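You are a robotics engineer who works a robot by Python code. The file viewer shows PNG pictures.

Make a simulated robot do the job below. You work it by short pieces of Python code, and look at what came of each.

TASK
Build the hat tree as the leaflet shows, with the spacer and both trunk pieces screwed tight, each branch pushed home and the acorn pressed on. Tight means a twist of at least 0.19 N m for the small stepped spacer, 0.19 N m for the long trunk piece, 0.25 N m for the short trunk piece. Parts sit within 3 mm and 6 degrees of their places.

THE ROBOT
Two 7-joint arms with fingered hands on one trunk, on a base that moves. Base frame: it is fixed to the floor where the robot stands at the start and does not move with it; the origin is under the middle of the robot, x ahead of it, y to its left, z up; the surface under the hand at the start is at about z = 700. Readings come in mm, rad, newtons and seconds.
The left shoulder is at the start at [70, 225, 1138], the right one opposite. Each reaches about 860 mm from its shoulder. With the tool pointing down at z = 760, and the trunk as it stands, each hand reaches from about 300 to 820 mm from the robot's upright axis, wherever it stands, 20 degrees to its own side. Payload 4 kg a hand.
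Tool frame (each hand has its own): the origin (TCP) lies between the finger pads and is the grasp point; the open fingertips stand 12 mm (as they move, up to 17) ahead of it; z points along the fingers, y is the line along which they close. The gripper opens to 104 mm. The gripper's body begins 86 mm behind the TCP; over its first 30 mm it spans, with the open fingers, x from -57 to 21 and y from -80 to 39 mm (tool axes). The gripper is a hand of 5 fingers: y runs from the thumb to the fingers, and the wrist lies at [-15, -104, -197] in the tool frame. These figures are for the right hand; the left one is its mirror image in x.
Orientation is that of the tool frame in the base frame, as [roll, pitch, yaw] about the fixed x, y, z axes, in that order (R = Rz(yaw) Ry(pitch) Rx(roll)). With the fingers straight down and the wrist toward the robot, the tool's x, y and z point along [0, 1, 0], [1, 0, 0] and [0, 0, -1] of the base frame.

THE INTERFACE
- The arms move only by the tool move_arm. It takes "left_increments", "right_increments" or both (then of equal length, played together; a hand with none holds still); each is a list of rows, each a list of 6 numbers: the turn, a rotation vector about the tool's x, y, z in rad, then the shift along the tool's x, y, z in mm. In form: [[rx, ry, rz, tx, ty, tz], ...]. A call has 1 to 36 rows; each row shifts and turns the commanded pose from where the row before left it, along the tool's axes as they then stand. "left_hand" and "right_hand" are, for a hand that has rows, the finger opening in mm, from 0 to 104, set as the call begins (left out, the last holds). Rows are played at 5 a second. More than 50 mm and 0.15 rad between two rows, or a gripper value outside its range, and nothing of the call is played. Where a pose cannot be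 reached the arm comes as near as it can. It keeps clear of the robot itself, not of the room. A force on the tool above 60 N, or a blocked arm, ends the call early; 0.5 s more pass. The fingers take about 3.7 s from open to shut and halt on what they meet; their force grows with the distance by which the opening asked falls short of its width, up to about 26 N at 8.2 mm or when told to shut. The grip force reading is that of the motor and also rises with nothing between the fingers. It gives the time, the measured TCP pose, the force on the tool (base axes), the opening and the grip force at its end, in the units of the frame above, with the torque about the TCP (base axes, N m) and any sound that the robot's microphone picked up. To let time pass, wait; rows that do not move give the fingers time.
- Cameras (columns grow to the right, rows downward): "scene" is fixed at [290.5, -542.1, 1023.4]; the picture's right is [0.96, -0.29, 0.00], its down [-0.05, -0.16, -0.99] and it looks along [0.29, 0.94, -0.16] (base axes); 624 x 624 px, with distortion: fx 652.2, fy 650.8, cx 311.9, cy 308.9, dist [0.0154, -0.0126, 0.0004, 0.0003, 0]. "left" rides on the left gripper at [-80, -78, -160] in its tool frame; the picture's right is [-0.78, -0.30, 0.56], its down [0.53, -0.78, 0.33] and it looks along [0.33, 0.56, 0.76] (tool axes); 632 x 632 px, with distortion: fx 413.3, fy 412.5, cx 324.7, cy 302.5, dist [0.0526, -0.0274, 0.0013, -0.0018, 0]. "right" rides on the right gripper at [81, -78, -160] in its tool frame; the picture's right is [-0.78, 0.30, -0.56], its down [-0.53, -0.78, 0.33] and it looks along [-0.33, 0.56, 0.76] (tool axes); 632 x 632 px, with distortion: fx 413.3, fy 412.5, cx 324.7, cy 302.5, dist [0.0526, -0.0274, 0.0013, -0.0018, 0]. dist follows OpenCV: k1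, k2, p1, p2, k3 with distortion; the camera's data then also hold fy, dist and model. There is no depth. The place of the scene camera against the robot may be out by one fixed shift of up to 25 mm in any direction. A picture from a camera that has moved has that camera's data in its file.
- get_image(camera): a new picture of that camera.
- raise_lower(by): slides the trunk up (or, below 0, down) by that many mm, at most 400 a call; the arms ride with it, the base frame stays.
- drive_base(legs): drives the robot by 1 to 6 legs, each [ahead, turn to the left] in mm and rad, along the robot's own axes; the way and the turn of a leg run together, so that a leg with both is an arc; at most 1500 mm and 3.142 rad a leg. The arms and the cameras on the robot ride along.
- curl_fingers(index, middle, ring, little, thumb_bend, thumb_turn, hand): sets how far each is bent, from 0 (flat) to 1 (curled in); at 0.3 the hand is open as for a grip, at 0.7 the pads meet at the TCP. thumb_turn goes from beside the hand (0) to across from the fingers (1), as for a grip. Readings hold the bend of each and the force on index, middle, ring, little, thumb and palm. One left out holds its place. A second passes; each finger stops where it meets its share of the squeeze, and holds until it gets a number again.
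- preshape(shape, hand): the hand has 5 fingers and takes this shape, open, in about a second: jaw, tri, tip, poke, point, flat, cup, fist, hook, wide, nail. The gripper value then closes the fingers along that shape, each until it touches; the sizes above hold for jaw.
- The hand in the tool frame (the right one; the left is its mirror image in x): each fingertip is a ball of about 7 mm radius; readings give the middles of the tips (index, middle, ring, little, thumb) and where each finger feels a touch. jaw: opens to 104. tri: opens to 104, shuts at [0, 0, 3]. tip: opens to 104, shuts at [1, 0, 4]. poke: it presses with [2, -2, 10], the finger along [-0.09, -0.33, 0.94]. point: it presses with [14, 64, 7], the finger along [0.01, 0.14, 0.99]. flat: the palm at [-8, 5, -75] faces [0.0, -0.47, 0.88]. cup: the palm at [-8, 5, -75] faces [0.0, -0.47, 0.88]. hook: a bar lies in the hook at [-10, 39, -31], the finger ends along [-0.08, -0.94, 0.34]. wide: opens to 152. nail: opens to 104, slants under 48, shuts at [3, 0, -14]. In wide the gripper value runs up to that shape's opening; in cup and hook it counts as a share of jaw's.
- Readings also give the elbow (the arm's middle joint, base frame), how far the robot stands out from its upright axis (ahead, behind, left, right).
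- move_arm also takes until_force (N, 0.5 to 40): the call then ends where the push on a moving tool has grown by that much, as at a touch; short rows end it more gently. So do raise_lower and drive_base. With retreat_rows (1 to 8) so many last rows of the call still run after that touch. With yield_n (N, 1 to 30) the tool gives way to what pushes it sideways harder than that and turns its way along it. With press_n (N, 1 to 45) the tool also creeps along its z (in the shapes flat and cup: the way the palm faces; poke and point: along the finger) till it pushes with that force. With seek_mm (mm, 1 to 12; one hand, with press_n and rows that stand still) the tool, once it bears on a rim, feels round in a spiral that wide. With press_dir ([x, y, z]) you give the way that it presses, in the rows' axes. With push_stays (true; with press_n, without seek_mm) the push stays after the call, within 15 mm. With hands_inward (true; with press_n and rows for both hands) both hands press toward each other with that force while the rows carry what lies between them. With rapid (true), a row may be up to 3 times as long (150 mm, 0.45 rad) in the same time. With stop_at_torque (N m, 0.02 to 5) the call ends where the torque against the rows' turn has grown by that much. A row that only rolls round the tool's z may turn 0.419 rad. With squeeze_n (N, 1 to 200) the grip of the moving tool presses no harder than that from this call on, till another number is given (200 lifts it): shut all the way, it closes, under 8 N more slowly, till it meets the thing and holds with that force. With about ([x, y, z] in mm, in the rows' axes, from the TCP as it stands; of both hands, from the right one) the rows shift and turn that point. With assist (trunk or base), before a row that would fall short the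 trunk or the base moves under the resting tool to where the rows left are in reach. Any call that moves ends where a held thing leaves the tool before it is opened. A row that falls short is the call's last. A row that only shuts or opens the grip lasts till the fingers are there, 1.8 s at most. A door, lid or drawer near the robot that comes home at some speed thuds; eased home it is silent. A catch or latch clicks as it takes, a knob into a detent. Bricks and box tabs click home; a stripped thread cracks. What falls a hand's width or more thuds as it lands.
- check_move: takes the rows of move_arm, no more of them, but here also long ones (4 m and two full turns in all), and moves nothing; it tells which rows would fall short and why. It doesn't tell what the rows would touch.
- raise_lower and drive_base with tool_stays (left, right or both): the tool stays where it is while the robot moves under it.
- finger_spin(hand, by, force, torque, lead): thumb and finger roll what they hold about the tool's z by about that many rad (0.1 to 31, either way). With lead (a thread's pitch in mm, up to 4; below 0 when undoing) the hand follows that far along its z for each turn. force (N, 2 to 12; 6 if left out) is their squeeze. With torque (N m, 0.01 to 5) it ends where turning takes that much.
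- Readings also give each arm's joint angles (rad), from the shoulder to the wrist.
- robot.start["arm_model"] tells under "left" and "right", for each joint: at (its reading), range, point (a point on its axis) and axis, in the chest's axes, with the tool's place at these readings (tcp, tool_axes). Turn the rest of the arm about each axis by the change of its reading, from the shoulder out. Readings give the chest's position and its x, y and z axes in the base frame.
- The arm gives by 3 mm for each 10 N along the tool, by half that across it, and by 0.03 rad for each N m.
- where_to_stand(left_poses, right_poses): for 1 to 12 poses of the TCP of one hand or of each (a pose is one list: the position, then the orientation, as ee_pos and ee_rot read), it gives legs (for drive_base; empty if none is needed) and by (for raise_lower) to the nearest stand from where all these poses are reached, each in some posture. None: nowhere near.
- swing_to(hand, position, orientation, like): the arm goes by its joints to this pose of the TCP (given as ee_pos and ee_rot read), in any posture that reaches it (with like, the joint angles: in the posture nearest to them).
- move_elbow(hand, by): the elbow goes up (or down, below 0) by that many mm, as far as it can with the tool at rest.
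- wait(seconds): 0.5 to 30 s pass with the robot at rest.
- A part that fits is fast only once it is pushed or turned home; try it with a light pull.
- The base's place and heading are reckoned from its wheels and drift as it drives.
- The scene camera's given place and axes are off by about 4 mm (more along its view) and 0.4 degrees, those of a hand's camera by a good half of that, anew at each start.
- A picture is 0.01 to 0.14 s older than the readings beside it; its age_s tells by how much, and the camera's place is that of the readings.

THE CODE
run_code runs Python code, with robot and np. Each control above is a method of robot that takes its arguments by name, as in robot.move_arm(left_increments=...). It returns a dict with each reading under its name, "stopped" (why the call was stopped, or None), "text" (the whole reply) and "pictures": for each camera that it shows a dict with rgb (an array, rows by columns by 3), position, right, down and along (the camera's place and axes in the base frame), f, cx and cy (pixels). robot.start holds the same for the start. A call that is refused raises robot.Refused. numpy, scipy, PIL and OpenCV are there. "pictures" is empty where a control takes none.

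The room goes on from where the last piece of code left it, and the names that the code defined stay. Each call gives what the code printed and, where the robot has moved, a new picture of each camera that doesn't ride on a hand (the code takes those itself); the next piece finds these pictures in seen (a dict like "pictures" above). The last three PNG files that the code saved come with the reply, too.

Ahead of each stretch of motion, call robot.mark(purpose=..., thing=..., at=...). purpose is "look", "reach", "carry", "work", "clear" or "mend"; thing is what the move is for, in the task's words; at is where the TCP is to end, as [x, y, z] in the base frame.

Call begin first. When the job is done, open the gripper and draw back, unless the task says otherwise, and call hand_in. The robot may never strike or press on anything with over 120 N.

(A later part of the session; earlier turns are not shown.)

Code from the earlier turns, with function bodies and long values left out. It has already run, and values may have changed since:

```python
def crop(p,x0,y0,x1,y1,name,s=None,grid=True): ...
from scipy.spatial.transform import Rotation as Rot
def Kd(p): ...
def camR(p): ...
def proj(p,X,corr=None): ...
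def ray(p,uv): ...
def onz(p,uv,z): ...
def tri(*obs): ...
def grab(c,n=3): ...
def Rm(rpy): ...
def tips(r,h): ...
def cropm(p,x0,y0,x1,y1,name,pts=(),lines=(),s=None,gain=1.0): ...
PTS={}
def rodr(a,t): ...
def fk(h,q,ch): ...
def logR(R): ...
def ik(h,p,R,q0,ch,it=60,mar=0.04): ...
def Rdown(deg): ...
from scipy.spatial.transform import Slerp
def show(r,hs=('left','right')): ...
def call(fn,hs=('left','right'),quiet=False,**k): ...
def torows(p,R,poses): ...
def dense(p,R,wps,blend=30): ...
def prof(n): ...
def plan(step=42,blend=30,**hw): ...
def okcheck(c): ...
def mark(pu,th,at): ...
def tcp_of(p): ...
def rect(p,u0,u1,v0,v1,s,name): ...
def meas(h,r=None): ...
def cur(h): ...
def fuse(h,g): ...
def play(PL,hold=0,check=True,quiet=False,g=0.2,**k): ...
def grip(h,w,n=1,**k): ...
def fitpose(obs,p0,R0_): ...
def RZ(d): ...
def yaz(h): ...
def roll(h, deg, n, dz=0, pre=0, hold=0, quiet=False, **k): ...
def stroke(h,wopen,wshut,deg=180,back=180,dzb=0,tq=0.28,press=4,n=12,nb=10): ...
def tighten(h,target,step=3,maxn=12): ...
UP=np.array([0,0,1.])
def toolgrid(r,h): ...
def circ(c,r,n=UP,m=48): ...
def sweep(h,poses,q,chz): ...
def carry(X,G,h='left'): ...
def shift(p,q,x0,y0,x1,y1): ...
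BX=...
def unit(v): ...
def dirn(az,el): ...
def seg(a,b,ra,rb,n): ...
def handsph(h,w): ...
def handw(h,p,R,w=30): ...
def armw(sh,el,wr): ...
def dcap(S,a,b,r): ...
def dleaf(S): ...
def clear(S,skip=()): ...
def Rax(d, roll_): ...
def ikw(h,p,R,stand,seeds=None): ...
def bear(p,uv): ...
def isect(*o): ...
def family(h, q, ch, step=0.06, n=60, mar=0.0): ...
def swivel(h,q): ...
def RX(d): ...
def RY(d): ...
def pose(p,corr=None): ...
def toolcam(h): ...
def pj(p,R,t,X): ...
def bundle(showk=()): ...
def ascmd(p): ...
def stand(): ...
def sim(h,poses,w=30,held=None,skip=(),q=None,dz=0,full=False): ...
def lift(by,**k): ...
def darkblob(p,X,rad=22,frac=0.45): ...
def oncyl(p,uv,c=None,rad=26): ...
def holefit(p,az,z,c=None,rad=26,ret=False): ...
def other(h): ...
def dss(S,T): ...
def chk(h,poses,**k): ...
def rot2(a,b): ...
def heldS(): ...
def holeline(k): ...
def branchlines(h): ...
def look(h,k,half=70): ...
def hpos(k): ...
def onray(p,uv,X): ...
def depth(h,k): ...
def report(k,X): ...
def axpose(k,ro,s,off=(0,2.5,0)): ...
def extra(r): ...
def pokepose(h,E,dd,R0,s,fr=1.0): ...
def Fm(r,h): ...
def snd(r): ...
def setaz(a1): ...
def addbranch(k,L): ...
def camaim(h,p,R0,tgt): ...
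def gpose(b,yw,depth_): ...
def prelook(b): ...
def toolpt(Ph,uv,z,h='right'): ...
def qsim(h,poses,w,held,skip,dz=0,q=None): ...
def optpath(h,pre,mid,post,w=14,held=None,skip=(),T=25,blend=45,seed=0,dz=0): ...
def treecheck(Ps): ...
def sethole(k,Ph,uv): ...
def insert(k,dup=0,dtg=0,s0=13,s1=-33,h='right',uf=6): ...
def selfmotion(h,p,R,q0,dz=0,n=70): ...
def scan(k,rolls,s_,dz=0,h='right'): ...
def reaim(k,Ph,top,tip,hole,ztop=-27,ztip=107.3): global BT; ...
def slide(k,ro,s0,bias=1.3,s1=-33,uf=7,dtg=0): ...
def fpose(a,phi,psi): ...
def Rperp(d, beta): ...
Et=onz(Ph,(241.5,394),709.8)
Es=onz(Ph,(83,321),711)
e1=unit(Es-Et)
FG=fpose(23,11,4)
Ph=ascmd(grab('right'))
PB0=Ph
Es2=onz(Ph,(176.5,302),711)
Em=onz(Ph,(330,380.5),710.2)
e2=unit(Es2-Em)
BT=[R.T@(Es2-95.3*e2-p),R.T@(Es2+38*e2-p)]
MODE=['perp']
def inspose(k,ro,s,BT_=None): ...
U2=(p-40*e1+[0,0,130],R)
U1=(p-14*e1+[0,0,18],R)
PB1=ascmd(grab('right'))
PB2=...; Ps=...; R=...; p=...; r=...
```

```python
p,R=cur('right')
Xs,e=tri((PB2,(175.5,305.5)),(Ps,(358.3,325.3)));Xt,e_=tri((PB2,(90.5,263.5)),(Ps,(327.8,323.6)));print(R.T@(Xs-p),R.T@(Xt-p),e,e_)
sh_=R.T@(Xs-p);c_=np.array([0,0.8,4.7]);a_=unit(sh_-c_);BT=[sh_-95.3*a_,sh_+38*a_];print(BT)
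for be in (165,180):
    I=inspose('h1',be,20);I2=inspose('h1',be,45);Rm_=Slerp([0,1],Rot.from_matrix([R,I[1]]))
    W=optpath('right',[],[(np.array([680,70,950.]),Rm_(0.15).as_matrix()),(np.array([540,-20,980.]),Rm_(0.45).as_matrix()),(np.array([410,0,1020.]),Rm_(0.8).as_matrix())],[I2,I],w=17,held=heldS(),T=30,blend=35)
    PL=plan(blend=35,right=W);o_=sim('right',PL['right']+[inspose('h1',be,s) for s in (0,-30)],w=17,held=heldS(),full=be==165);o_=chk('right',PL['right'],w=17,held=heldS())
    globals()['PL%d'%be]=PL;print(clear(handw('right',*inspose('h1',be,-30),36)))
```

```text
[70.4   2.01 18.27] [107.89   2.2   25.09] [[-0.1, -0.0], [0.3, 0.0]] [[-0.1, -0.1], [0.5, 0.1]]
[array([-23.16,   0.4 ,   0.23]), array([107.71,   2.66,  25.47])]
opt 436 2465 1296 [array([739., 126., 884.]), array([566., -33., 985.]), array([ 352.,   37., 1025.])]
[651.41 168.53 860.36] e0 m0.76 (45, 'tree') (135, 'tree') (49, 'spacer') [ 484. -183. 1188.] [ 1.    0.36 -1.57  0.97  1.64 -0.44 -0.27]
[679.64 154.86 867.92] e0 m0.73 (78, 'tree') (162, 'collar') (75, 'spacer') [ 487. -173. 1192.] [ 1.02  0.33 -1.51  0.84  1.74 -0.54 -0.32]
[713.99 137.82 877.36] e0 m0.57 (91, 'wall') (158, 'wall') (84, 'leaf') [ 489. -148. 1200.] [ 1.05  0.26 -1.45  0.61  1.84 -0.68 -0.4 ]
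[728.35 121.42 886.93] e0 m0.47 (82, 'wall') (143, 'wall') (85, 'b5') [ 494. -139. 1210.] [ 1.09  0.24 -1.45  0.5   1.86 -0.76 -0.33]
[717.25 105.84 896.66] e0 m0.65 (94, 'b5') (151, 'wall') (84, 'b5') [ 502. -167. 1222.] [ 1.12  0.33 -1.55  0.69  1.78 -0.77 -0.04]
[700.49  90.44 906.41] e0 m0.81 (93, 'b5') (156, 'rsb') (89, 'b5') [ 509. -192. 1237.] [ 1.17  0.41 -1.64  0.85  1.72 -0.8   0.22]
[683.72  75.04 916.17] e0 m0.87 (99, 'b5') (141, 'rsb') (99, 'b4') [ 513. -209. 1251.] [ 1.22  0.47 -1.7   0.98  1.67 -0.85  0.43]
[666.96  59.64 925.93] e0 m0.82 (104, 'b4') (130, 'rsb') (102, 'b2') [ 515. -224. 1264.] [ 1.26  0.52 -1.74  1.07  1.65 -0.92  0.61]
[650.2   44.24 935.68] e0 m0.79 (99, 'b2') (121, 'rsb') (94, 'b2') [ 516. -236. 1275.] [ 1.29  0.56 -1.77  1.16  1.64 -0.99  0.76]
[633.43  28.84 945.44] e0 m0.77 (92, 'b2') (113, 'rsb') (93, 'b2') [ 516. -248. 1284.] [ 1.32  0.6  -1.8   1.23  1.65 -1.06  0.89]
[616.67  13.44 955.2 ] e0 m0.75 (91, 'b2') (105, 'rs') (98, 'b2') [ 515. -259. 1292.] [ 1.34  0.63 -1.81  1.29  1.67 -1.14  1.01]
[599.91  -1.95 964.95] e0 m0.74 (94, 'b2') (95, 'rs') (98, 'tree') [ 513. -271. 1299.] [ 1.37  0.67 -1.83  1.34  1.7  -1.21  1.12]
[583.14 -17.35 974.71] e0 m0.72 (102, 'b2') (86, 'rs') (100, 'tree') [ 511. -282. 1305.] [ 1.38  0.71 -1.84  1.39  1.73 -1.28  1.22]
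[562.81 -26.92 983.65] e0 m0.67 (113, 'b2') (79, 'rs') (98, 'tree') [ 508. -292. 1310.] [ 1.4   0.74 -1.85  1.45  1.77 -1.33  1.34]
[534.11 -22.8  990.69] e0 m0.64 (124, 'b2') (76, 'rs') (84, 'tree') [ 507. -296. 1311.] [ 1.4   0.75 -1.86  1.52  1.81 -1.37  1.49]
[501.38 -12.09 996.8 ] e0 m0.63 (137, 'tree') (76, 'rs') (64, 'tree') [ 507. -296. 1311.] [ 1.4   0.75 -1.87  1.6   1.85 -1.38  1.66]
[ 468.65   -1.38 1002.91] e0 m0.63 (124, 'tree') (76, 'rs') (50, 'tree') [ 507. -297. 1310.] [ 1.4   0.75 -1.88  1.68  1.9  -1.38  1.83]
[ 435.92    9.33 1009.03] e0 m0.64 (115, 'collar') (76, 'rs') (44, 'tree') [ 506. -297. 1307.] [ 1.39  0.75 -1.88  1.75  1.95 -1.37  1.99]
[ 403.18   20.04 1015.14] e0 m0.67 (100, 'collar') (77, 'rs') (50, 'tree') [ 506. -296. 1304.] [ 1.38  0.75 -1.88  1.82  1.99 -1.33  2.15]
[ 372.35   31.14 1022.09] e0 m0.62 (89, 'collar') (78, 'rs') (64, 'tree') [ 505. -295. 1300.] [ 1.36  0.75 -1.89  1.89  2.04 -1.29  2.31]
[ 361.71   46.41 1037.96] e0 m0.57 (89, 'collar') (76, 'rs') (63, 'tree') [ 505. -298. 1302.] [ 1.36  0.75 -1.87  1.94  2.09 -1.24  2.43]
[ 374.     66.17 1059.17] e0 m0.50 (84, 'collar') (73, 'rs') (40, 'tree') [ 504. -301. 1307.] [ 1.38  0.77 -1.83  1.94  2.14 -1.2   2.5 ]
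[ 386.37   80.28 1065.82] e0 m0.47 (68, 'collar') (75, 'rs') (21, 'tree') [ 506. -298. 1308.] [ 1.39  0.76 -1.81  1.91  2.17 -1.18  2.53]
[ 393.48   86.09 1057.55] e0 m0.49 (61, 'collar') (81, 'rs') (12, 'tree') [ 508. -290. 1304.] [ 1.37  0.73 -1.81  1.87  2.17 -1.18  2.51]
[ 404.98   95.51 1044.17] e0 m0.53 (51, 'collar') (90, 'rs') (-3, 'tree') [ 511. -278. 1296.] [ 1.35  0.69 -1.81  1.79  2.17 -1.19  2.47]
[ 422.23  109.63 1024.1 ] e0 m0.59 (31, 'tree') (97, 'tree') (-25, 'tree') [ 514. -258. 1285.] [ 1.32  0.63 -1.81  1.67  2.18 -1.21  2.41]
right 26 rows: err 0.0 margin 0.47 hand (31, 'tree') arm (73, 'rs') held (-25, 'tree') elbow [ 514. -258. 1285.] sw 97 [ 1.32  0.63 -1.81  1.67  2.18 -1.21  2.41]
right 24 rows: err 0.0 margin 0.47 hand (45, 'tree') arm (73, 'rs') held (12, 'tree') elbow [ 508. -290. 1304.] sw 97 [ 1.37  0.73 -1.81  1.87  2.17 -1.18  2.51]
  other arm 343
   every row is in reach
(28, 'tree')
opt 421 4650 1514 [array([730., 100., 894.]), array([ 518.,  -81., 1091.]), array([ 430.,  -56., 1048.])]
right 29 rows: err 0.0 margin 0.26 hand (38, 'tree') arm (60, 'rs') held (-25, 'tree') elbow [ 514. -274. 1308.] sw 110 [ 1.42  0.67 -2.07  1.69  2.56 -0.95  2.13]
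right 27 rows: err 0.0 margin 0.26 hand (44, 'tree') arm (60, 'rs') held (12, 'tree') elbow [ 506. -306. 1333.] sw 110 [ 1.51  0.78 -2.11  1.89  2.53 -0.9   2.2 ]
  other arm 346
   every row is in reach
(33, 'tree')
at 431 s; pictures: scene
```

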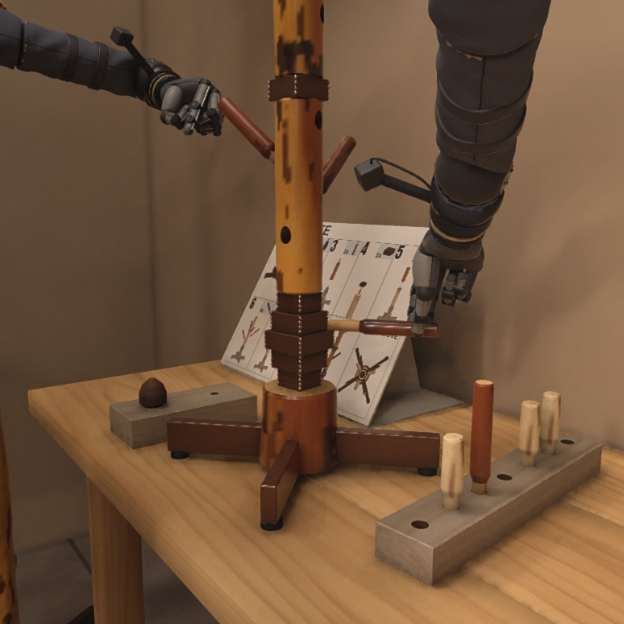

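```python
ro=165;P=list(PL165['right']);p,R=cur('right')
for i in range(10):
    t=(i+0.6)/10.6;P[i]=(0.5*P[i][0]+0.5*((1-t)*p+t*P[10][0]),P[i][1])
o_=sim('right',P[:-3],w=17,held=heldS())
PL={'right':P} if min(min(x['hand'][0],x['held'][0]) for x in o_)>36 else PL165
mark('carry','dark branch',P[-1][0])
r=play(PL,g=0.4);print(r['right_elbow'],r['right_fingertips'])
def look2(k,half=45):
    Ph=ascmd(grab('right'));Pg=grab('left');Ps=grab('scene');hp,d=hpos(k);ln=branchlines('right')+[holeline(k)]
    cropm(Ph,0,190,260,380,'a.png',[],ln,gain=1.3,s=4)
    for P_,nm in ((Pg,'b.png'),(Ps,'c.png')):
        u=np.clip(proj(P_,hp+30*d),half,624-half);cropm(P_,u[0]-half,u[1]-half,u[0]+half,u[1]+half,nm,[],ln,gain=1.3,s=9)
    return Ph,Pg,Ps
Ph,Pg,Ps=look2('h1');treecheck(Ps)
```

```text
right 21 rows: err 0.0 margin 0.57 hand (39, 'tree') arm (74, 'rsb') held (42, 'spacer') elbow [ 504. -299. 1299.] sw 98 [ 1.35  0.76 -1.85  1.94  2.08 -1.25  2.43]
t 436.3 stopped: None
  right [393.4, 84.4, 1055.9] z [-0.623, 0.717, -0.314] yaz -118.3 F [-0.1, 0.1, -0.5] T [0.01, -0.01, -0.01] open 16.6 grip 17.1 ff [5.9, 6.7, 0.0, 0.0, 12.6, 0.1]
   {'right_touch': [[8.7, 8.7, 4.1], [-8.3, 9.2, 3.9], None, None, [0.0, -9.2, 3.0]], "right joints allow a turn about the tool's z of": [1.047, -6.283]}
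   meas-cmd [-0.08 -1.69 -1.65] [ 0.16 -0.11  0.04]
[505.3, -293.1, 1300.2] [[9.5, 13.4, 2.3], [-8.8, 14.9, 3.6], [-25.1, -3.3, -66.4], [-36.7, -5.3, -71.1], [-0.7, -14.3, 1.5]]
{'foot': ([0.0, 0.06], 0.997), 'hub': ([-0.05, -0.06], 0.997), 'spedge': ([0.01, 0.02], 0.998), 'hole': ([0.03, -0.22], 0.983), 'shortpat': ([1.93, -0.38], 0.472)}
at 436 s; pictures: scene, a.png, b.png, c.png
```

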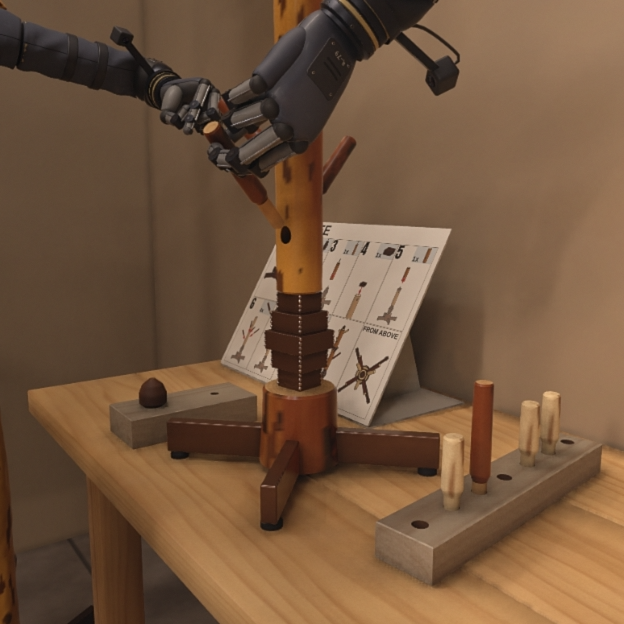

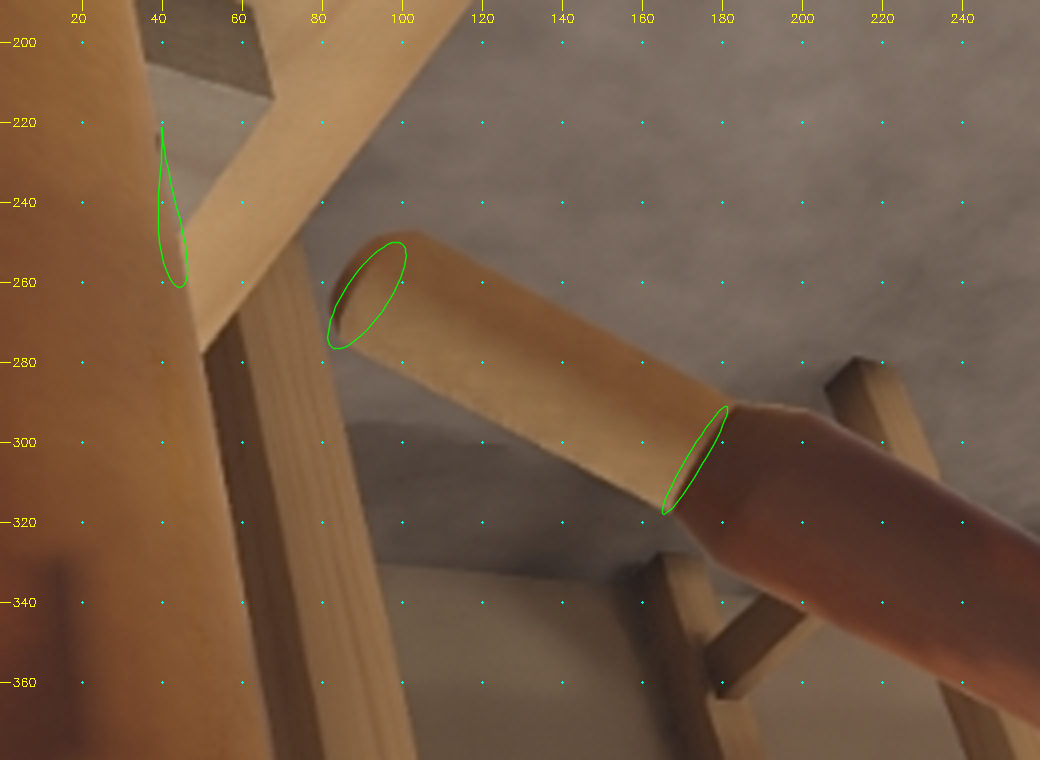

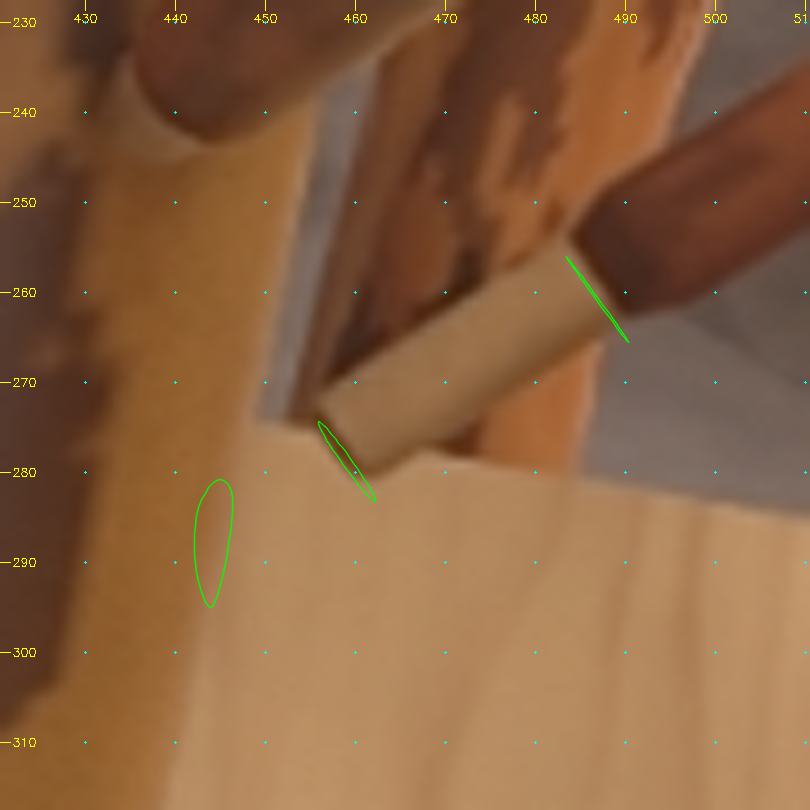

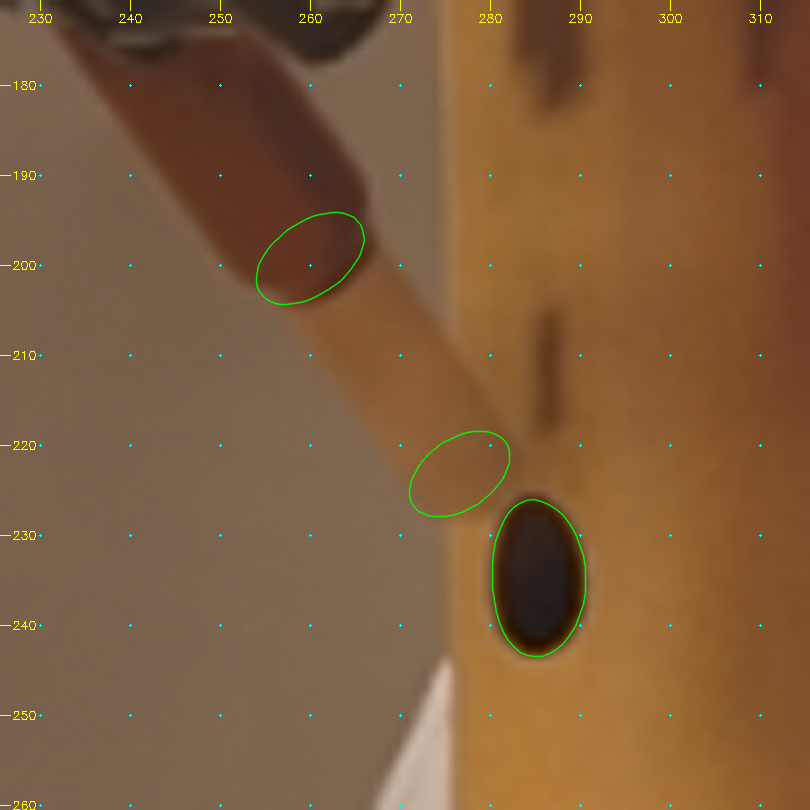

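```python
hp,d=hpos('h1');tg=unit(np.cross(UP,d));up=np.cross(d,tg);p,R=cur('right');v=p+R@BT[1]-hp;print(v@d,v@up,v@tg)
r,s=slide('h1',ro,v@d,bias=1.3,dtg=-0.4)
print(r['right_fingertips'],r['right_wrist_torque'])
Ph,Pg,Ps=look2('h1');treecheck(Ps)
```

```text
19.894035244312384 -0.6477277600665526 0.4562295994282695
None []
  tip s -30.2 lat [-1.37 -0.11 -1.26] F along 5.0 F lat [-0.2  -0.12 -0.26] []
[[8.0, 13.4, 3.8], [-8.8, 14.9, 3.6], [-25.1, -3.3, -66.4], [-36.7, -5.3, -71.1], [-1.1, -13.4, 2.7]] [0.01, -0.02, 0.03]
{'foot': ([0.01, -0.01], 0.998), 'hub': ([-0.08, -0.2], 0.984), 'spedge': ([0.01, 0.01], 0.996), 'hole': ([1.88, -8.11], 0.779), 'shortpat': ([0.09, 0.23], 0.987)}
at 440 s; pictures: scene, a.png, b.png, c.png
```

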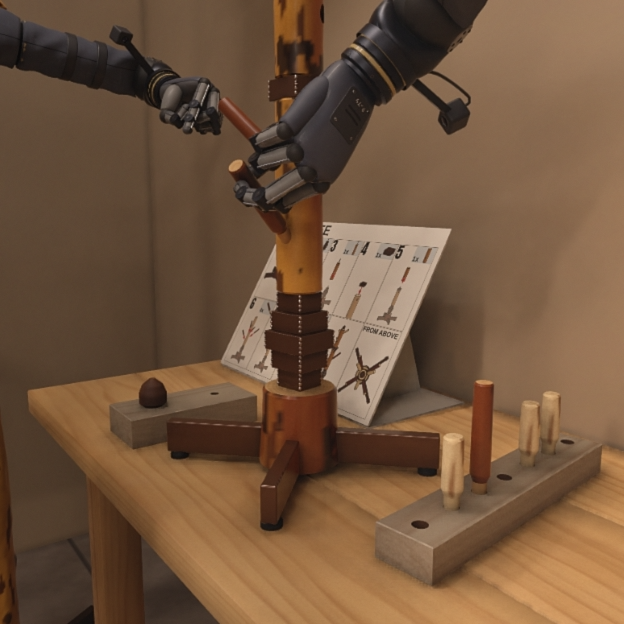

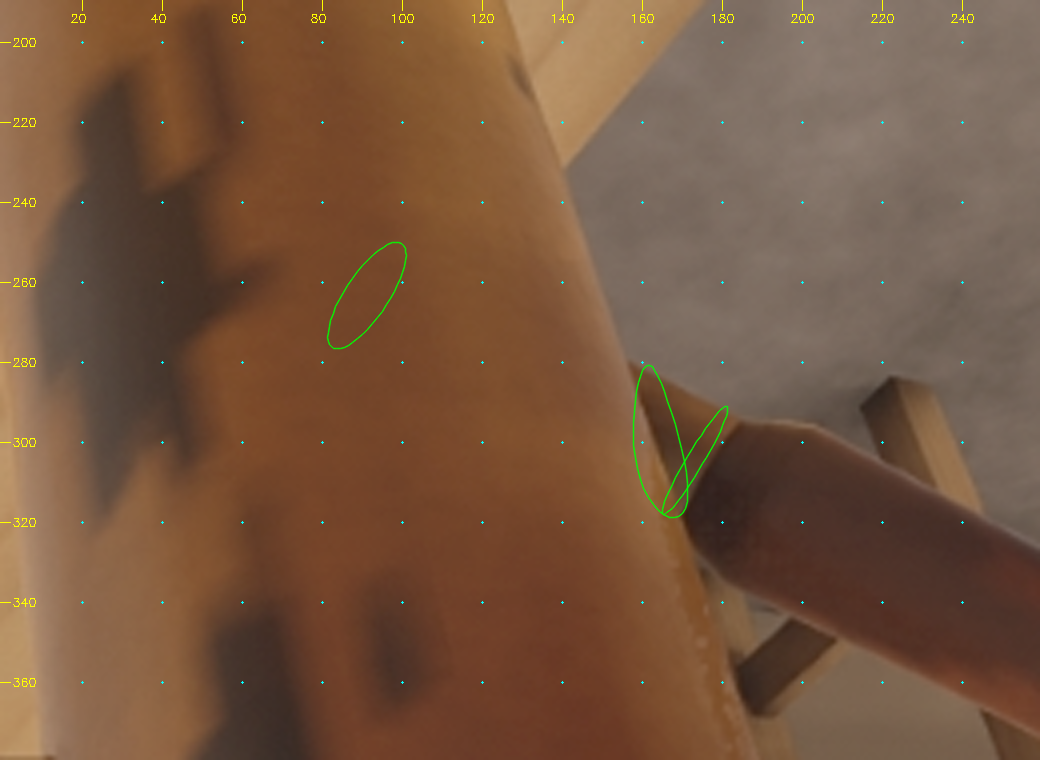

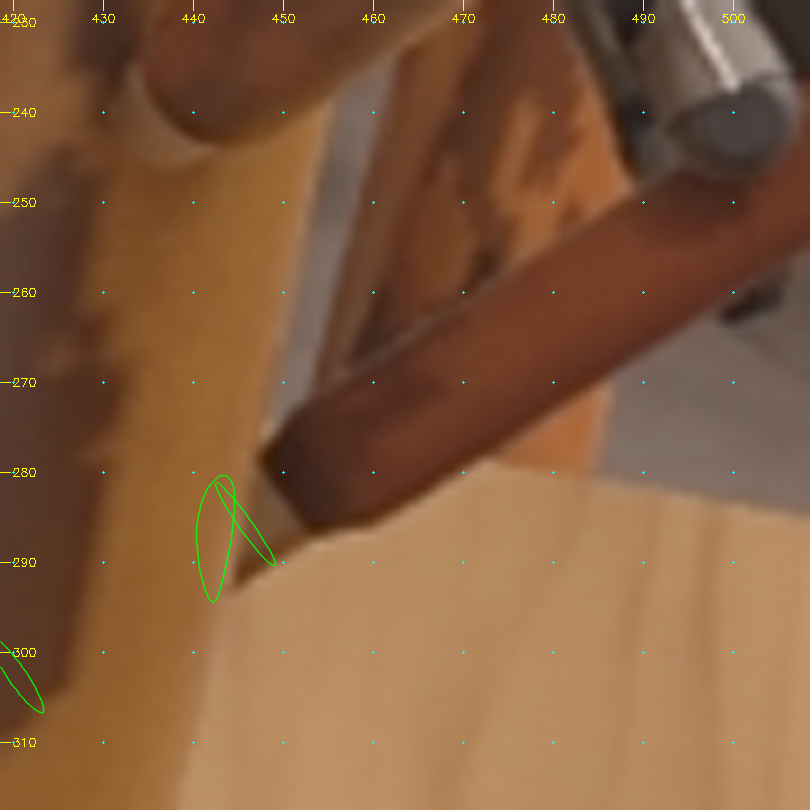

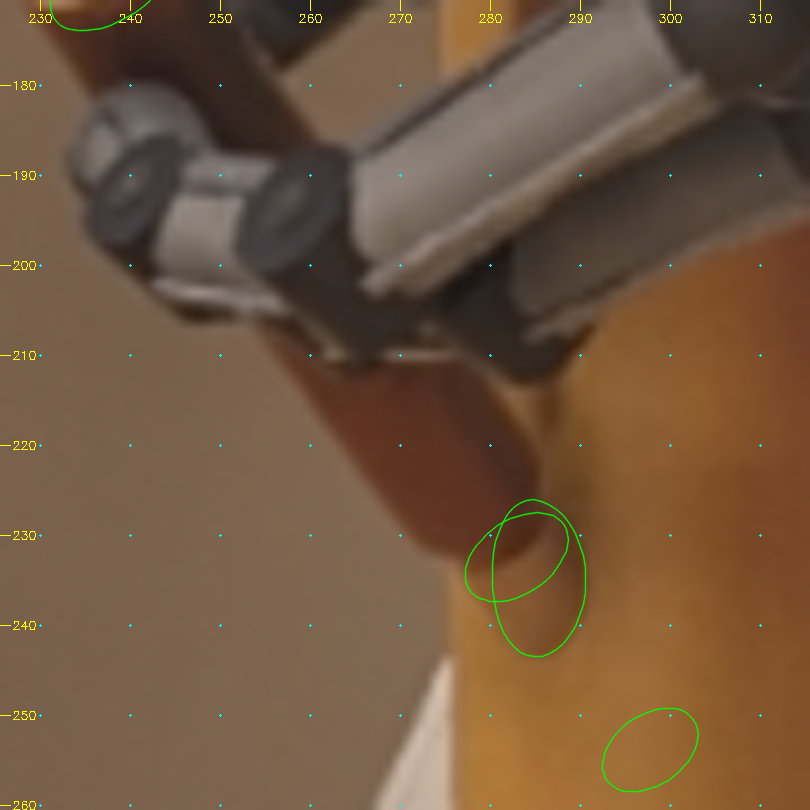

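```python
p,R=cur('right')
r=play({'right':[(p-2.5*d,R)]},hold=2,check=False,quiet=True,g=0);depth('right','h1')
mark('clear','dark branch',p-50*R[:,2])
r=grip('right',34,quiet=True);fuse('right',0.5);show(r,('right',))
addbranch('h1',106);MODE[0]='ax'
p,R=cur('right');Sc=grab('scene');print(shift(Ps,Sc,265,215,295,245));treecheck(Sc)
G=gpose('b2',40,26);Rm_=Slerp([0,1],Rot.from_matrix([R,G[1]]));print(np.degrees(Rot.from_matrix(G[1]@R.T).as_rotvec()),clear(handw('right',*G,34),skip=('b2',)))
for yw in (40,65,90):
    G=gpose('b2',yw,26);Rm_=Slerp([0,1],Rot.from_matrix([R,G[1]]))
    W=[(p-45*R[:,2]+8*d,R),(np.array([520,20,1000.]),Rm_(0.4).as_matrix()),(G[0]+[0,0,95],Rm_(0.93).as_matrix()),(G[0]+[0,0,55],G[1])]
    PL=plan(blend=25,right=W);print(yw);o_=sim('right',PL['right']+[G],w=34,skip=('b2',),full=yw==65)
```

```text
tip s -31.3 lat [-1.38  0.17 -1.06] F along 10.1 F lat [-0.02 -0.2  -0.16] []
t 444.1 stopped: None
  right [422.7, 109.2, 1023.9] z [-0.63, 0.712, -0.311] yaz -118.1 F [-0.2, -0.6, -0.6] T [0.02, 0.0, 0.01] open 35.6 grip 0.0 ff [0.0, 0.1, 0.0, 0.1, 0.1, 0.0]
   {'left_mean force': [0.0, -0.16, -0.01], 'right_mean force': [-0.19, -0.19, 0.22], "right joints allow a turn about the tool's z of": [1.222, -6.283]}
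(array([-0.44,  0.94]), 0.96)
{'foot': ([0.02, -0.0], 0.998), 'hub': ([-0.06, -0.19], 0.984), 'spedge': ([0.01, 0.02], 0.998), 'hole': ([2.99, -3.72], 0.729), 'shortpat': ([-0.05, 0.13], 0.987)}
[ 23.29 -83.77 108.25] (9, 'b1')
40
right 23 rows: err 0.0 margin 0.54 hand (9, 'b1') arm (21, 'rsb') held (999, '') elbow [ 470. -317. 1225.] sw 109 [ 1.02  0.78 -1.94  1.53  0.18 -0.48  1.4 ]
65
[ 431.97   98.61 1028.78] e0 m0.61 (9, 'h1') (94, 'rsb') (999, '') [ 511. -268. 1284.] [ 1.3   0.66 -1.77  1.66  2.17 -1.25  2.39]
[ 445.83   78.69 1038.03] e0 m0.66 (28, 'h1') (85, 'rsb') (999, '') [ 508. -283. 1292.] [ 1.32  0.71 -1.77  1.66  2.18 -1.3   2.35]
[ 455.96   68.55 1036.72] e0 m0.67 (39, 'h1') (86, 'rsb') (999, '') [ 509. -283. 1295.] [ 1.34  0.71 -1.77  1.64  2.14 -1.34  2.25]
[ 464.19   62.31 1032.  ] e0 m0.64 (45, 'h1') (89, 'rs') (999, '') [ 510. -279. 1297.] [ 1.35  0.7  -1.77  1.62  2.09 -1.36  2.15]
[ 472.42   56.07 1027.29] e0 m0.63 (51, 'h1') (91, 'rs') (999, '') [ 511. -277. 1299.] [ 1.36  0.69 -1.77  1.6   2.03 -1.38  2.05]
[ 480.65   49.84 1022.57] e0 m0.62 (59, 'h1') (92, 'rs') (999, '') [ 512. -275. 1301.] [ 1.36  0.69 -1.78  1.6   1.97 -1.38  1.95]
[ 488.87   43.6  1017.85] e0 m0.63 (67, 'h1') (92, 'rs') (999, '') [ 513. -275. 1303.] [ 1.37  0.69 -1.78  1.6   1.91 -1.38  1.85]
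[ 497.1    37.36 1013.13] e0 m0.64 (76, 'h1') (91, 'rs') (999, '') [ 513. -275. 1305.] [ 1.38  0.69 -1.79  1.6   1.85 -1.37  1.76]
[ 505.33   31.12 1008.41] e0 m0.65 (85, 'h1') (90, 'rs') (999, '') [ 512. -277. 1306.] [ 1.39  0.69 -1.79  1.61  1.79 -1.35  1.67]
[ 513.56   24.88 1003.7 ] e0 m0.68 (95, 'h1') (87, 'rs') (999, '') [ 512. -281. 1308.] [ 1.39  0.7  -1.8   1.62  1.73 -1.33  1.58]
[521.58  19.44 998.08] e0 m0.71 (105, 'h1') (85, 'rs') (999, '') [ 511. -284. 1309.] [ 1.39  0.72 -1.8   1.64  1.67 -1.29  1.49]
[529.18  15.63 990.61] e0 m0.75 (98, 'tree') (83, 'rs') (999, '') [ 510. -287. 1308.] [ 1.39  0.72 -1.81  1.65  1.6  -1.25  1.4 ]
[536.72  12.04 982.89] e0 m0.75 (89, 'tree') (80, 'rs') (999, '') [ 508. -290. 1307.] [ 1.38  0.74 -1.82  1.67  1.54 -1.2   1.32]
[544.26   8.45 975.17] e0 m0.74 (82, 'tree') (77, 'rs') (999, '') [ 506. -295. 1306.] [ 1.38  0.75 -1.83  1.68  1.47 -1.15  1.23]
[551.81   4.85 967.45] e0 m0.73 (77, 'tree') (74, 'rs') (999, '') [ 504. -300. 1304.] [ 1.37  0.77 -1.84  1.7   1.41 -1.09  1.15]
[559.35   1.26 959.73] e0 m0.72 (75, 'collar') (70, 'rsb') (999, '') [ 501. -306. 1302.] [ 1.36  0.78 -1.85  1.71  1.34 -1.03  1.07]
[566.89  -2.33 952.01] e0 m0.71 (77, 'collar') (63, 'rsb') (999, '') [ 498. -312. 1300.] [ 1.35  0.8  -1.86  1.72  1.28 -0.96  0.98]
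[574.43  -5.92 944.29] e0 m0.70 (82, 'collar') (56, 'rsb') (999, '') [ 494. -319. 1298.] [ 1.33  0.82 -1.87  1.72  1.23 -0.88  0.89]
[581.98  -9.51 936.57] e0 m0.69 (91, 'collar') (49, 'rsb') (999, '') [ 490. -326. 1295.] [ 1.32  0.85 -1.88  1.72  1.17 -0.8   0.8 ]
[589.52 -13.11 928.86] e0 m0.68 (105, 'collar') (42, 'rsb') (999, '') [ 486. -332. 1292.] [ 1.3   0.87 -1.89  1.72  1.13 -0.71  0.7 ]
[597.06 -16.7  921.14] e0 m0.66 (110, 'b1') (35, 'rsb') (999, '') [ 483. -338. 1290.] [ 1.28  0.88 -1.9   1.71  1.1  -0.62  0.59]
[604.46 -20.22 913.07] e0 m0.65 (101, 'b1') (30, 'rsb') (999, '') [ 479. -342. 1287.] [ 1.27  0.9  -1.92  1.68  1.1  -0.51  0.47]
[607.99 -21.9  895.66] e0 m0.62 (84, 'b1') (25, 'rsb') (999, '') [ 477. -343. 1280.] [ 1.23  0.9  -1.95  1.64  1.08 -0.39  0.35]
[608.06 -21.94 877.66] e0 m0.60 (67, 'b1') (22, 'rsb') (999, '') [ 476. -339. 1271.] [ 1.2   0.88 -1.97  1.6   1.06 -0.29  0.28]
[608.06 -21.94 869.88] e0 m0.58 (59, 'b1') (22, 'rsb') (999, '') [ 477. -337. 1268.] [ 1.19  0.87 -1.98  1.58  1.06 -0.25  0.24]
[608.06 -21.94 814.88] e0 m0.55 (17, 'b1') (35, 'rsb') (999, '') [ 479. -312. 1238.] [ 1.1   0.77 -2.02  1.4   1.06 -0.13  0.24]
right 26 rows: err 0.0 margin 0.55 hand (9, 'h1') arm (22, 'rsb') held (999, '') elbow [ 479. -312. 1238.] sw 116 [ 1.1   0.77 -2.02  1.4   1.06 -0.13  0.24]
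90
right 28 rows: err 0.0 margin 0.61 hand (10, 'h1') arm (9, 'rsb') held (999, '') elbow [ 452. -313. 1191.] sw 95 [ 0.84  0.75 -1.51  1.21  1.94 -0.58 -1.23]
at 444 s; pictures: scene
```

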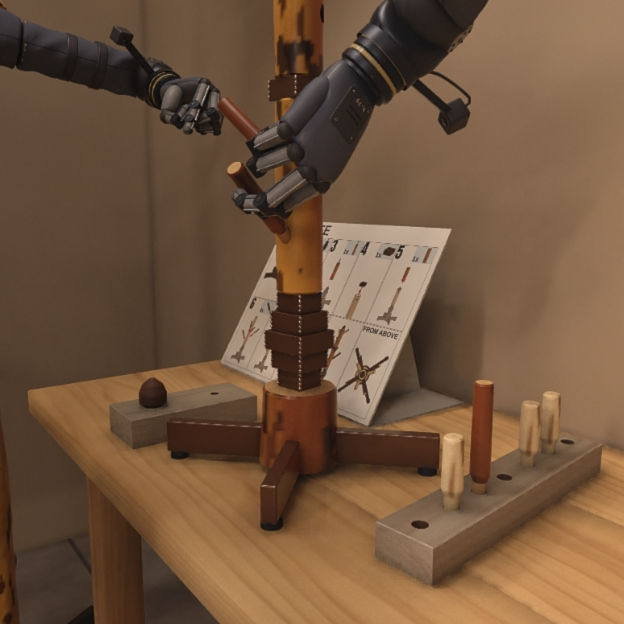

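```python
G=gpose('b2',-15,26);Rm_=Slerp([0,1],Rot.from_matrix([R,G[1]]))
W=optpath('right',[(p-45*R[:,2]+8*d,R)],[(np.array([530,-10,990.]),Rm_(0.45).as_matrix())],[(G[0]+[0,0,90],Rm_(0.95).as_matrix()),(G[0]+[0,0,55],G[1])],w=34,skip=('b2',),T=12,blend=25)
PL=plan(blend=25,right=W);o_=chk('right',PL['right'],w=34,full=True)
if min(x['arm'][0] for x in o_)>45 and min(x['hand'][0] for x in o_[3:-2])>35 and min(x['mg'] for x in o_)>0.1:
    mark('reach','dark branch',G[0])
    r=play(PL,g=0.5);print(r['right_elbow'],r['right_joint angles'])
    Ph,Ps=prelook('b2');treecheck(Ps);Pg=grab('left')
    hp,d=hpos('h1');u=proj(Ps,hp+55*d);cropm(Ps,u[0]-55,u[1]-55,u[0]+55,u[1]+55,'c.png',[hp+105.3*d],[circ(hp+105.3*d,7.8,d),circ(hp+10*d,6.8,d)],gain=1.4,s=8)
```

```text
opt 252 1034 994 [array([ 584.,  -46., 1021.])]
[ 431.93   98.67 1028.75] e0 m0.61 (9, 'h1') (95, 'rsb') (999, '') [ 511. -268. 1284.] [ 1.3   0.66 -1.77  1.66  2.17 -1.25  2.39]
[ 449.72   75.08 1038.06] e0 m0.66 (33, 'h1') (84, 'rsb') (999, '') [ 508. -284. 1293.] [ 1.33  0.71 -1.77  1.65  2.18 -1.31  2.35]
[ 477.67   48.22 1037.07] e0 m0.62 (65, 'h1') (80, 'rs') (999, '') [ 507. -292. 1304.] [ 1.37  0.74 -1.78  1.61  2.13 -1.38  2.25]
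[ 507.16   22.07 1032.66] e0 m0.57 (95, 'tree') (76, 'rs') (999, '') [ 507. -296. 1313.] [ 1.4   0.76 -1.79  1.57  2.05 -1.44  2.15]
[ 536.66   -4.08 1028.26] e0 m0.54 (126, 'tree') (73, 'rs') (999, '') [ 506. -300. 1320.] [ 1.43  0.77 -1.81  1.52  1.97 -1.47  2.04]
[ 566.08  -30.14 1023.82] e0 m0.52 (151, 'b2') (69, 'rs') (999, '') [ 505. -305. 1326.] [ 1.45  0.79 -1.83  1.48  1.88 -1.49  1.92]
[ 584.02  -43.74 1015.44] e0 m0.55 (143, 'b2') (69, 'rs') (999, '') [ 505. -306. 1329.] [ 1.47  0.79 -1.85  1.48  1.78 -1.46  1.86]
[ 587.57  -41.69 1002.09] e0 m0.60 (131, 'b2') (71, 'rs') (999, '') [ 507. -302. 1330.] [ 1.47  0.78 -1.87  1.53  1.67 -1.41  1.87]
[590.25 -38.71 988.45] e0 m0.65 (118, 'b2') (74, 'rs') (999, '') [ 509. -297. 1329.] [ 1.48  0.76 -1.91  1.58  1.56 -1.36  1.9 ]
[592.93 -35.73 974.81] e0 m0.62 (106, 'b2') (78, 'rs') (999, '') [ 511. -292. 1328.] [ 1.48  0.74 -1.94  1.63  1.43 -1.31  1.94]
[595.61 -32.75 961.17] e0 m0.58 (94, 'b2') (82, 'rs') (999, '') [ 512. -286. 1326.] [ 1.47  0.72 -1.98  1.67  1.3  -1.28  1.99]
[598.29 -29.77 947.52] e0 m0.54 (82, 'b2') (88, 'rs') (999, '') [ 514. -279. 1322.] [ 1.46  0.7  -2.02  1.71  1.16 -1.25  2.04]
[600.97 -26.79 933.88] e0 m0.50 (71, 'b2') (94, 'rs') (999, '') [ 516. -271. 1316.] [ 1.44  0.67 -2.07  1.74  1.   -1.24  2.11]
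[603.65 -23.81 920.24] e0 m0.46 (61, 'b2') (102, 'rs') (999, '') [ 517. -262. 1309.] [ 1.42  0.64 -2.11  1.76  0.85 -1.23  2.17]
[606.01 -21.18 903.49] e0 m0.41 (48, 'b2') (104, 'collar') (999, '') [ 518. -253. 1297.] [ 1.39  0.61 -2.16  1.76  0.69 -1.24  2.23]
[606.66 -20.46 881.89] e0 m0.38 (30, 'b2') (105, 'h1') (999, '') [ 516. -244. 1282.] [ 1.34  0.57 -2.19  1.72  0.58 -1.23  2.28]
[606.66 -20.46 869.88] e0 m0.36 (20, 'b2') (99, 'h1') (999, '') [ 515. -239. 1274.] [ 1.31  0.56 -2.2   1.7   0.53 -1.22  2.3 ]
right 17 rows: err 0.0 margin 0.36 hand (9, 'h1') arm (69, 'rs') held (999, '') elbow [ 515. -239. 1274.] sw 114 [ 1.31  0.56 -2.2   1.7   0.53 -1.22  2.3 ]
  other arm 331
   every row is in reach
t 448.4 stopped: None
  right [607.0, -21.1, 868.6] z [-0.005, -0.003, -1.0] yaz -15.3 F [0.0, 0.7, 0.1] T [0.02, 0.02, 0.0] open 35.6 grip 0.1 ff [0.0, 0.0, 0.0, 0.0, 0.0, 0.1]
   {"right joints allow a turn about the tool's z of": [1.571, -6.283]}
   meas-cmd [ 0.34 -0.64 -1.28] [-0.17  0.26 -0.29]
[512.5, -239.6, 1272.4] [1.3, 0.562, -2.183, 1.689, 0.532, -1.227, 2.281]
[290.04 383.97]
[483.65 381.76]
{'foot': ([-0.03, -0.02], 0.997), 'hub': ([-0.01, -0.05], 0.998), 'spedge': ([0.03, 0.0], 0.997), 'hole': ([0.69, -7.99], 0.772), 'shortpat': ([-0.03, 0.11], 0.994)}
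at 448 s; pictures: scene, a.png, b.png, c.png
```

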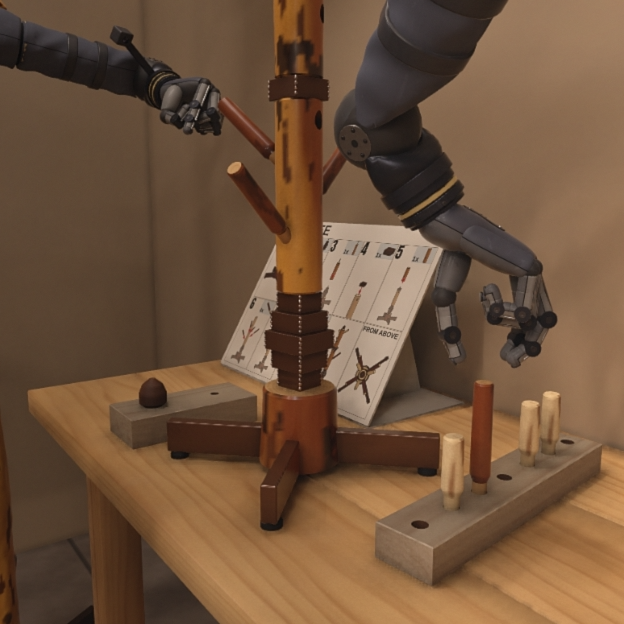

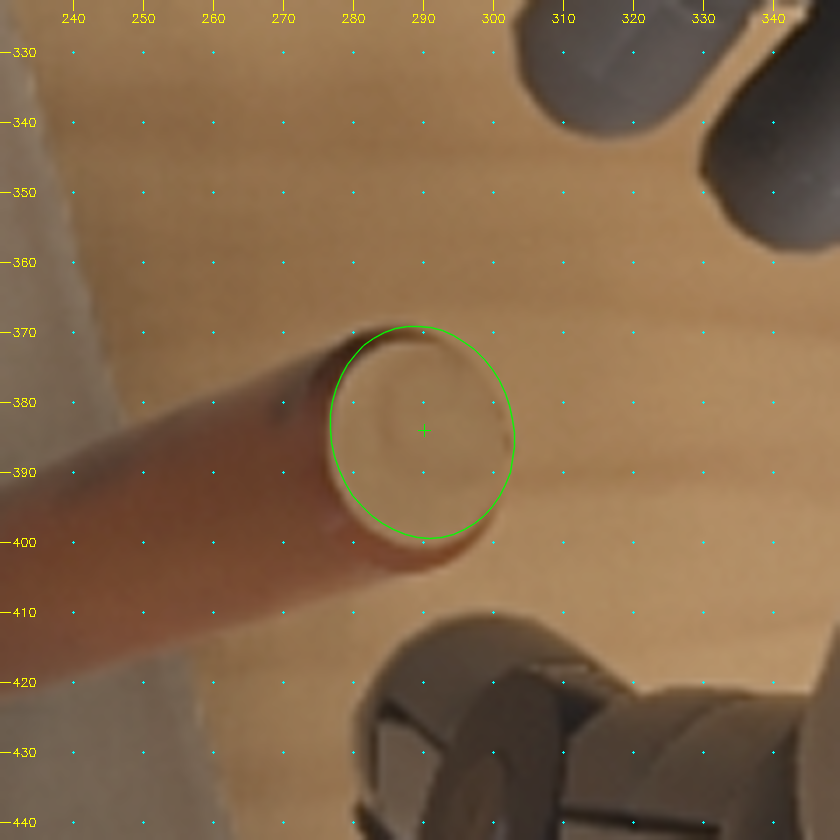

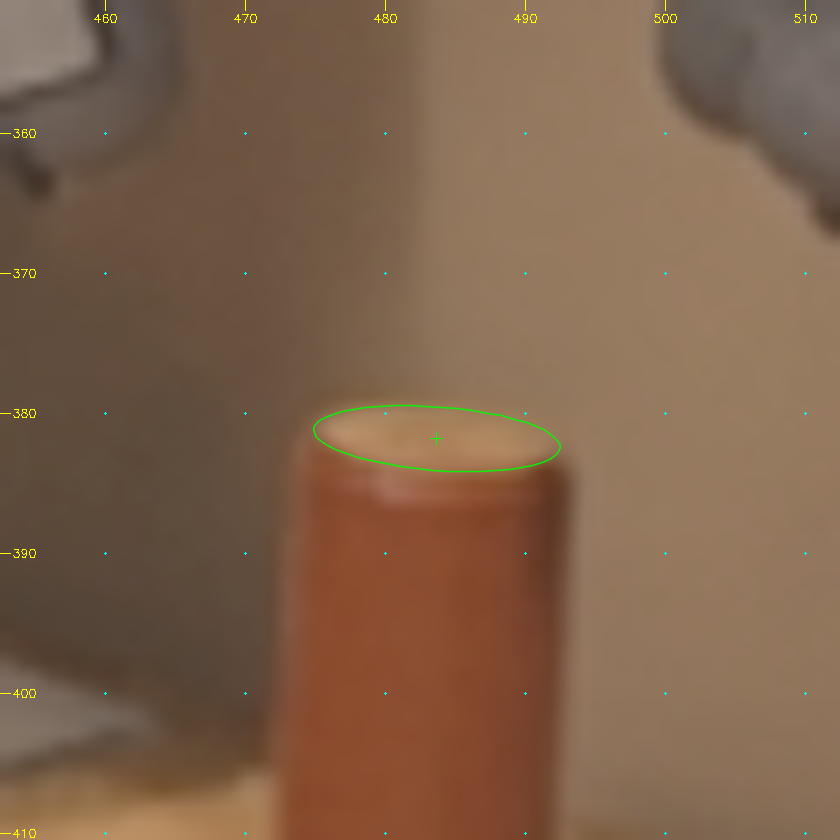

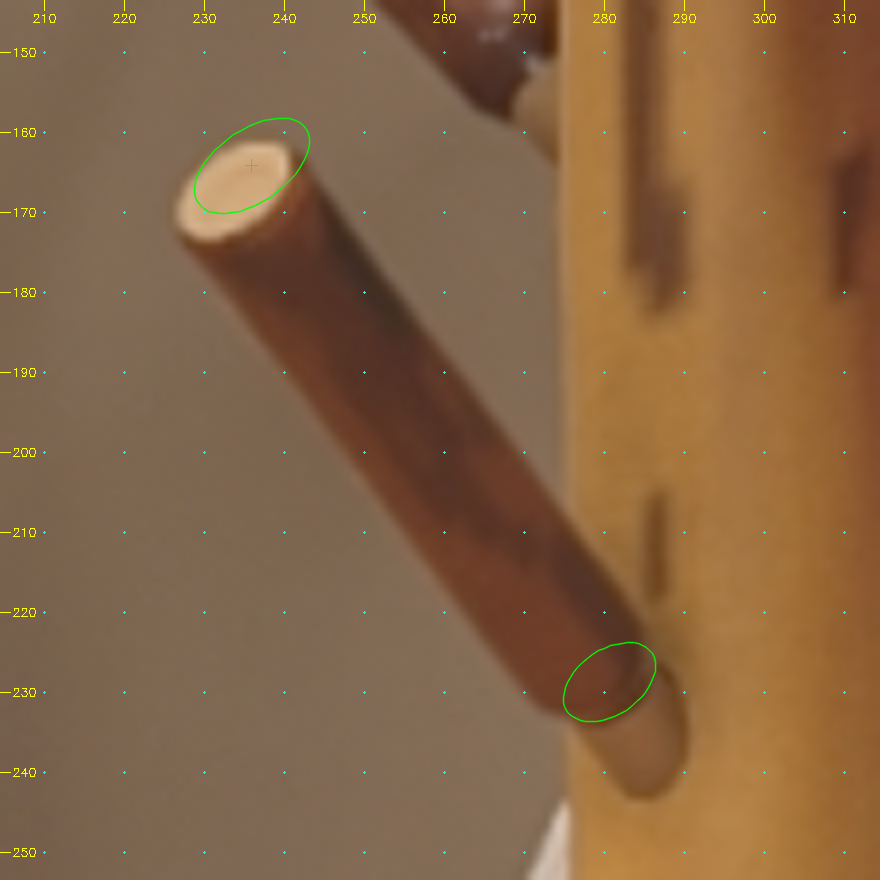

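```python
BX['hole']=(277,125,312,186)
X=onz(Ph,(289.6,386),PTS['b2'][2]);dG=X-PTS['b2'];print(dG);G=(G[0]+dG,G[1])
mark('reach','dark branch',G[0])
r=play(plan(step=16,right=[G]))
r=grip('right',8,n=3,squeeze_n=12);print(r['right_fingertips'],r['right_bend'])
BT=[np.array([1.2,3.0,-27]),np.array([4,0,107.])]
Ph=ascmd(grab('right'));cropm(Ph,170,320,380,470,'a.png',[],branchlines('right'),gain=1.4)
```

```text
[-1.1  0.1  0. ]
t 449.8 stopped: None
  right [607.0, -19.2, 814.7] z [0.004, 0.002, -1.0] yaz -15.3 F [-0.3, -0.8, -0.2] T [0.0, 0.01, 0.03] open 35.6 grip 0.1 ff [0.0, 0.1, 0.0, 0.0, 0.1, 0.0]
   {"right joints allow a turn about the tool's z of": [1.92, -3.491]}
   meas-cmd [ 1.43  1.16 -0.18] [ 0.11 -0.24 -0.29]
t 451.3 stopped: None
  right [607.0, -19.4, 814.8] z [0.006, 0.001, -1.0] yaz -15.3 F [0.3, 0.4, 0.0] T [0.0, 0.01, 0.0] open 15.6 grip 12.0 ff [5.0, 3.6, 0.0, 0.0, 8.1, 0.1]
   {'left_mean force': [0.0, -0.03, -0.04], 'right_mean force': [0.06, 0.13, -0.09], 'right_touch': [[5.7, 8.7, 2.8], [-5.6, 8.9, 2.5], None, None, [1.0, -6.9, 2.4]], "right joints allow a turn about the tool's z of": [1.92, -3.491]}
   meas-cmd [ 1.15  0.73 -0.05] [ 0.06 -0.31 -0.23]
[[8.7, 13.6, 3.4], [-9.4, 13.1, 3.2], [-25.2, -7.1, -63.2], [-35.8, -6.8, -67.7], [0.1, -12.7, 2.2]] [0.65, 0.67, 1.0, 1.0, 0.64, 1.0]
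at 451 s; pictures: scene, a.png
```

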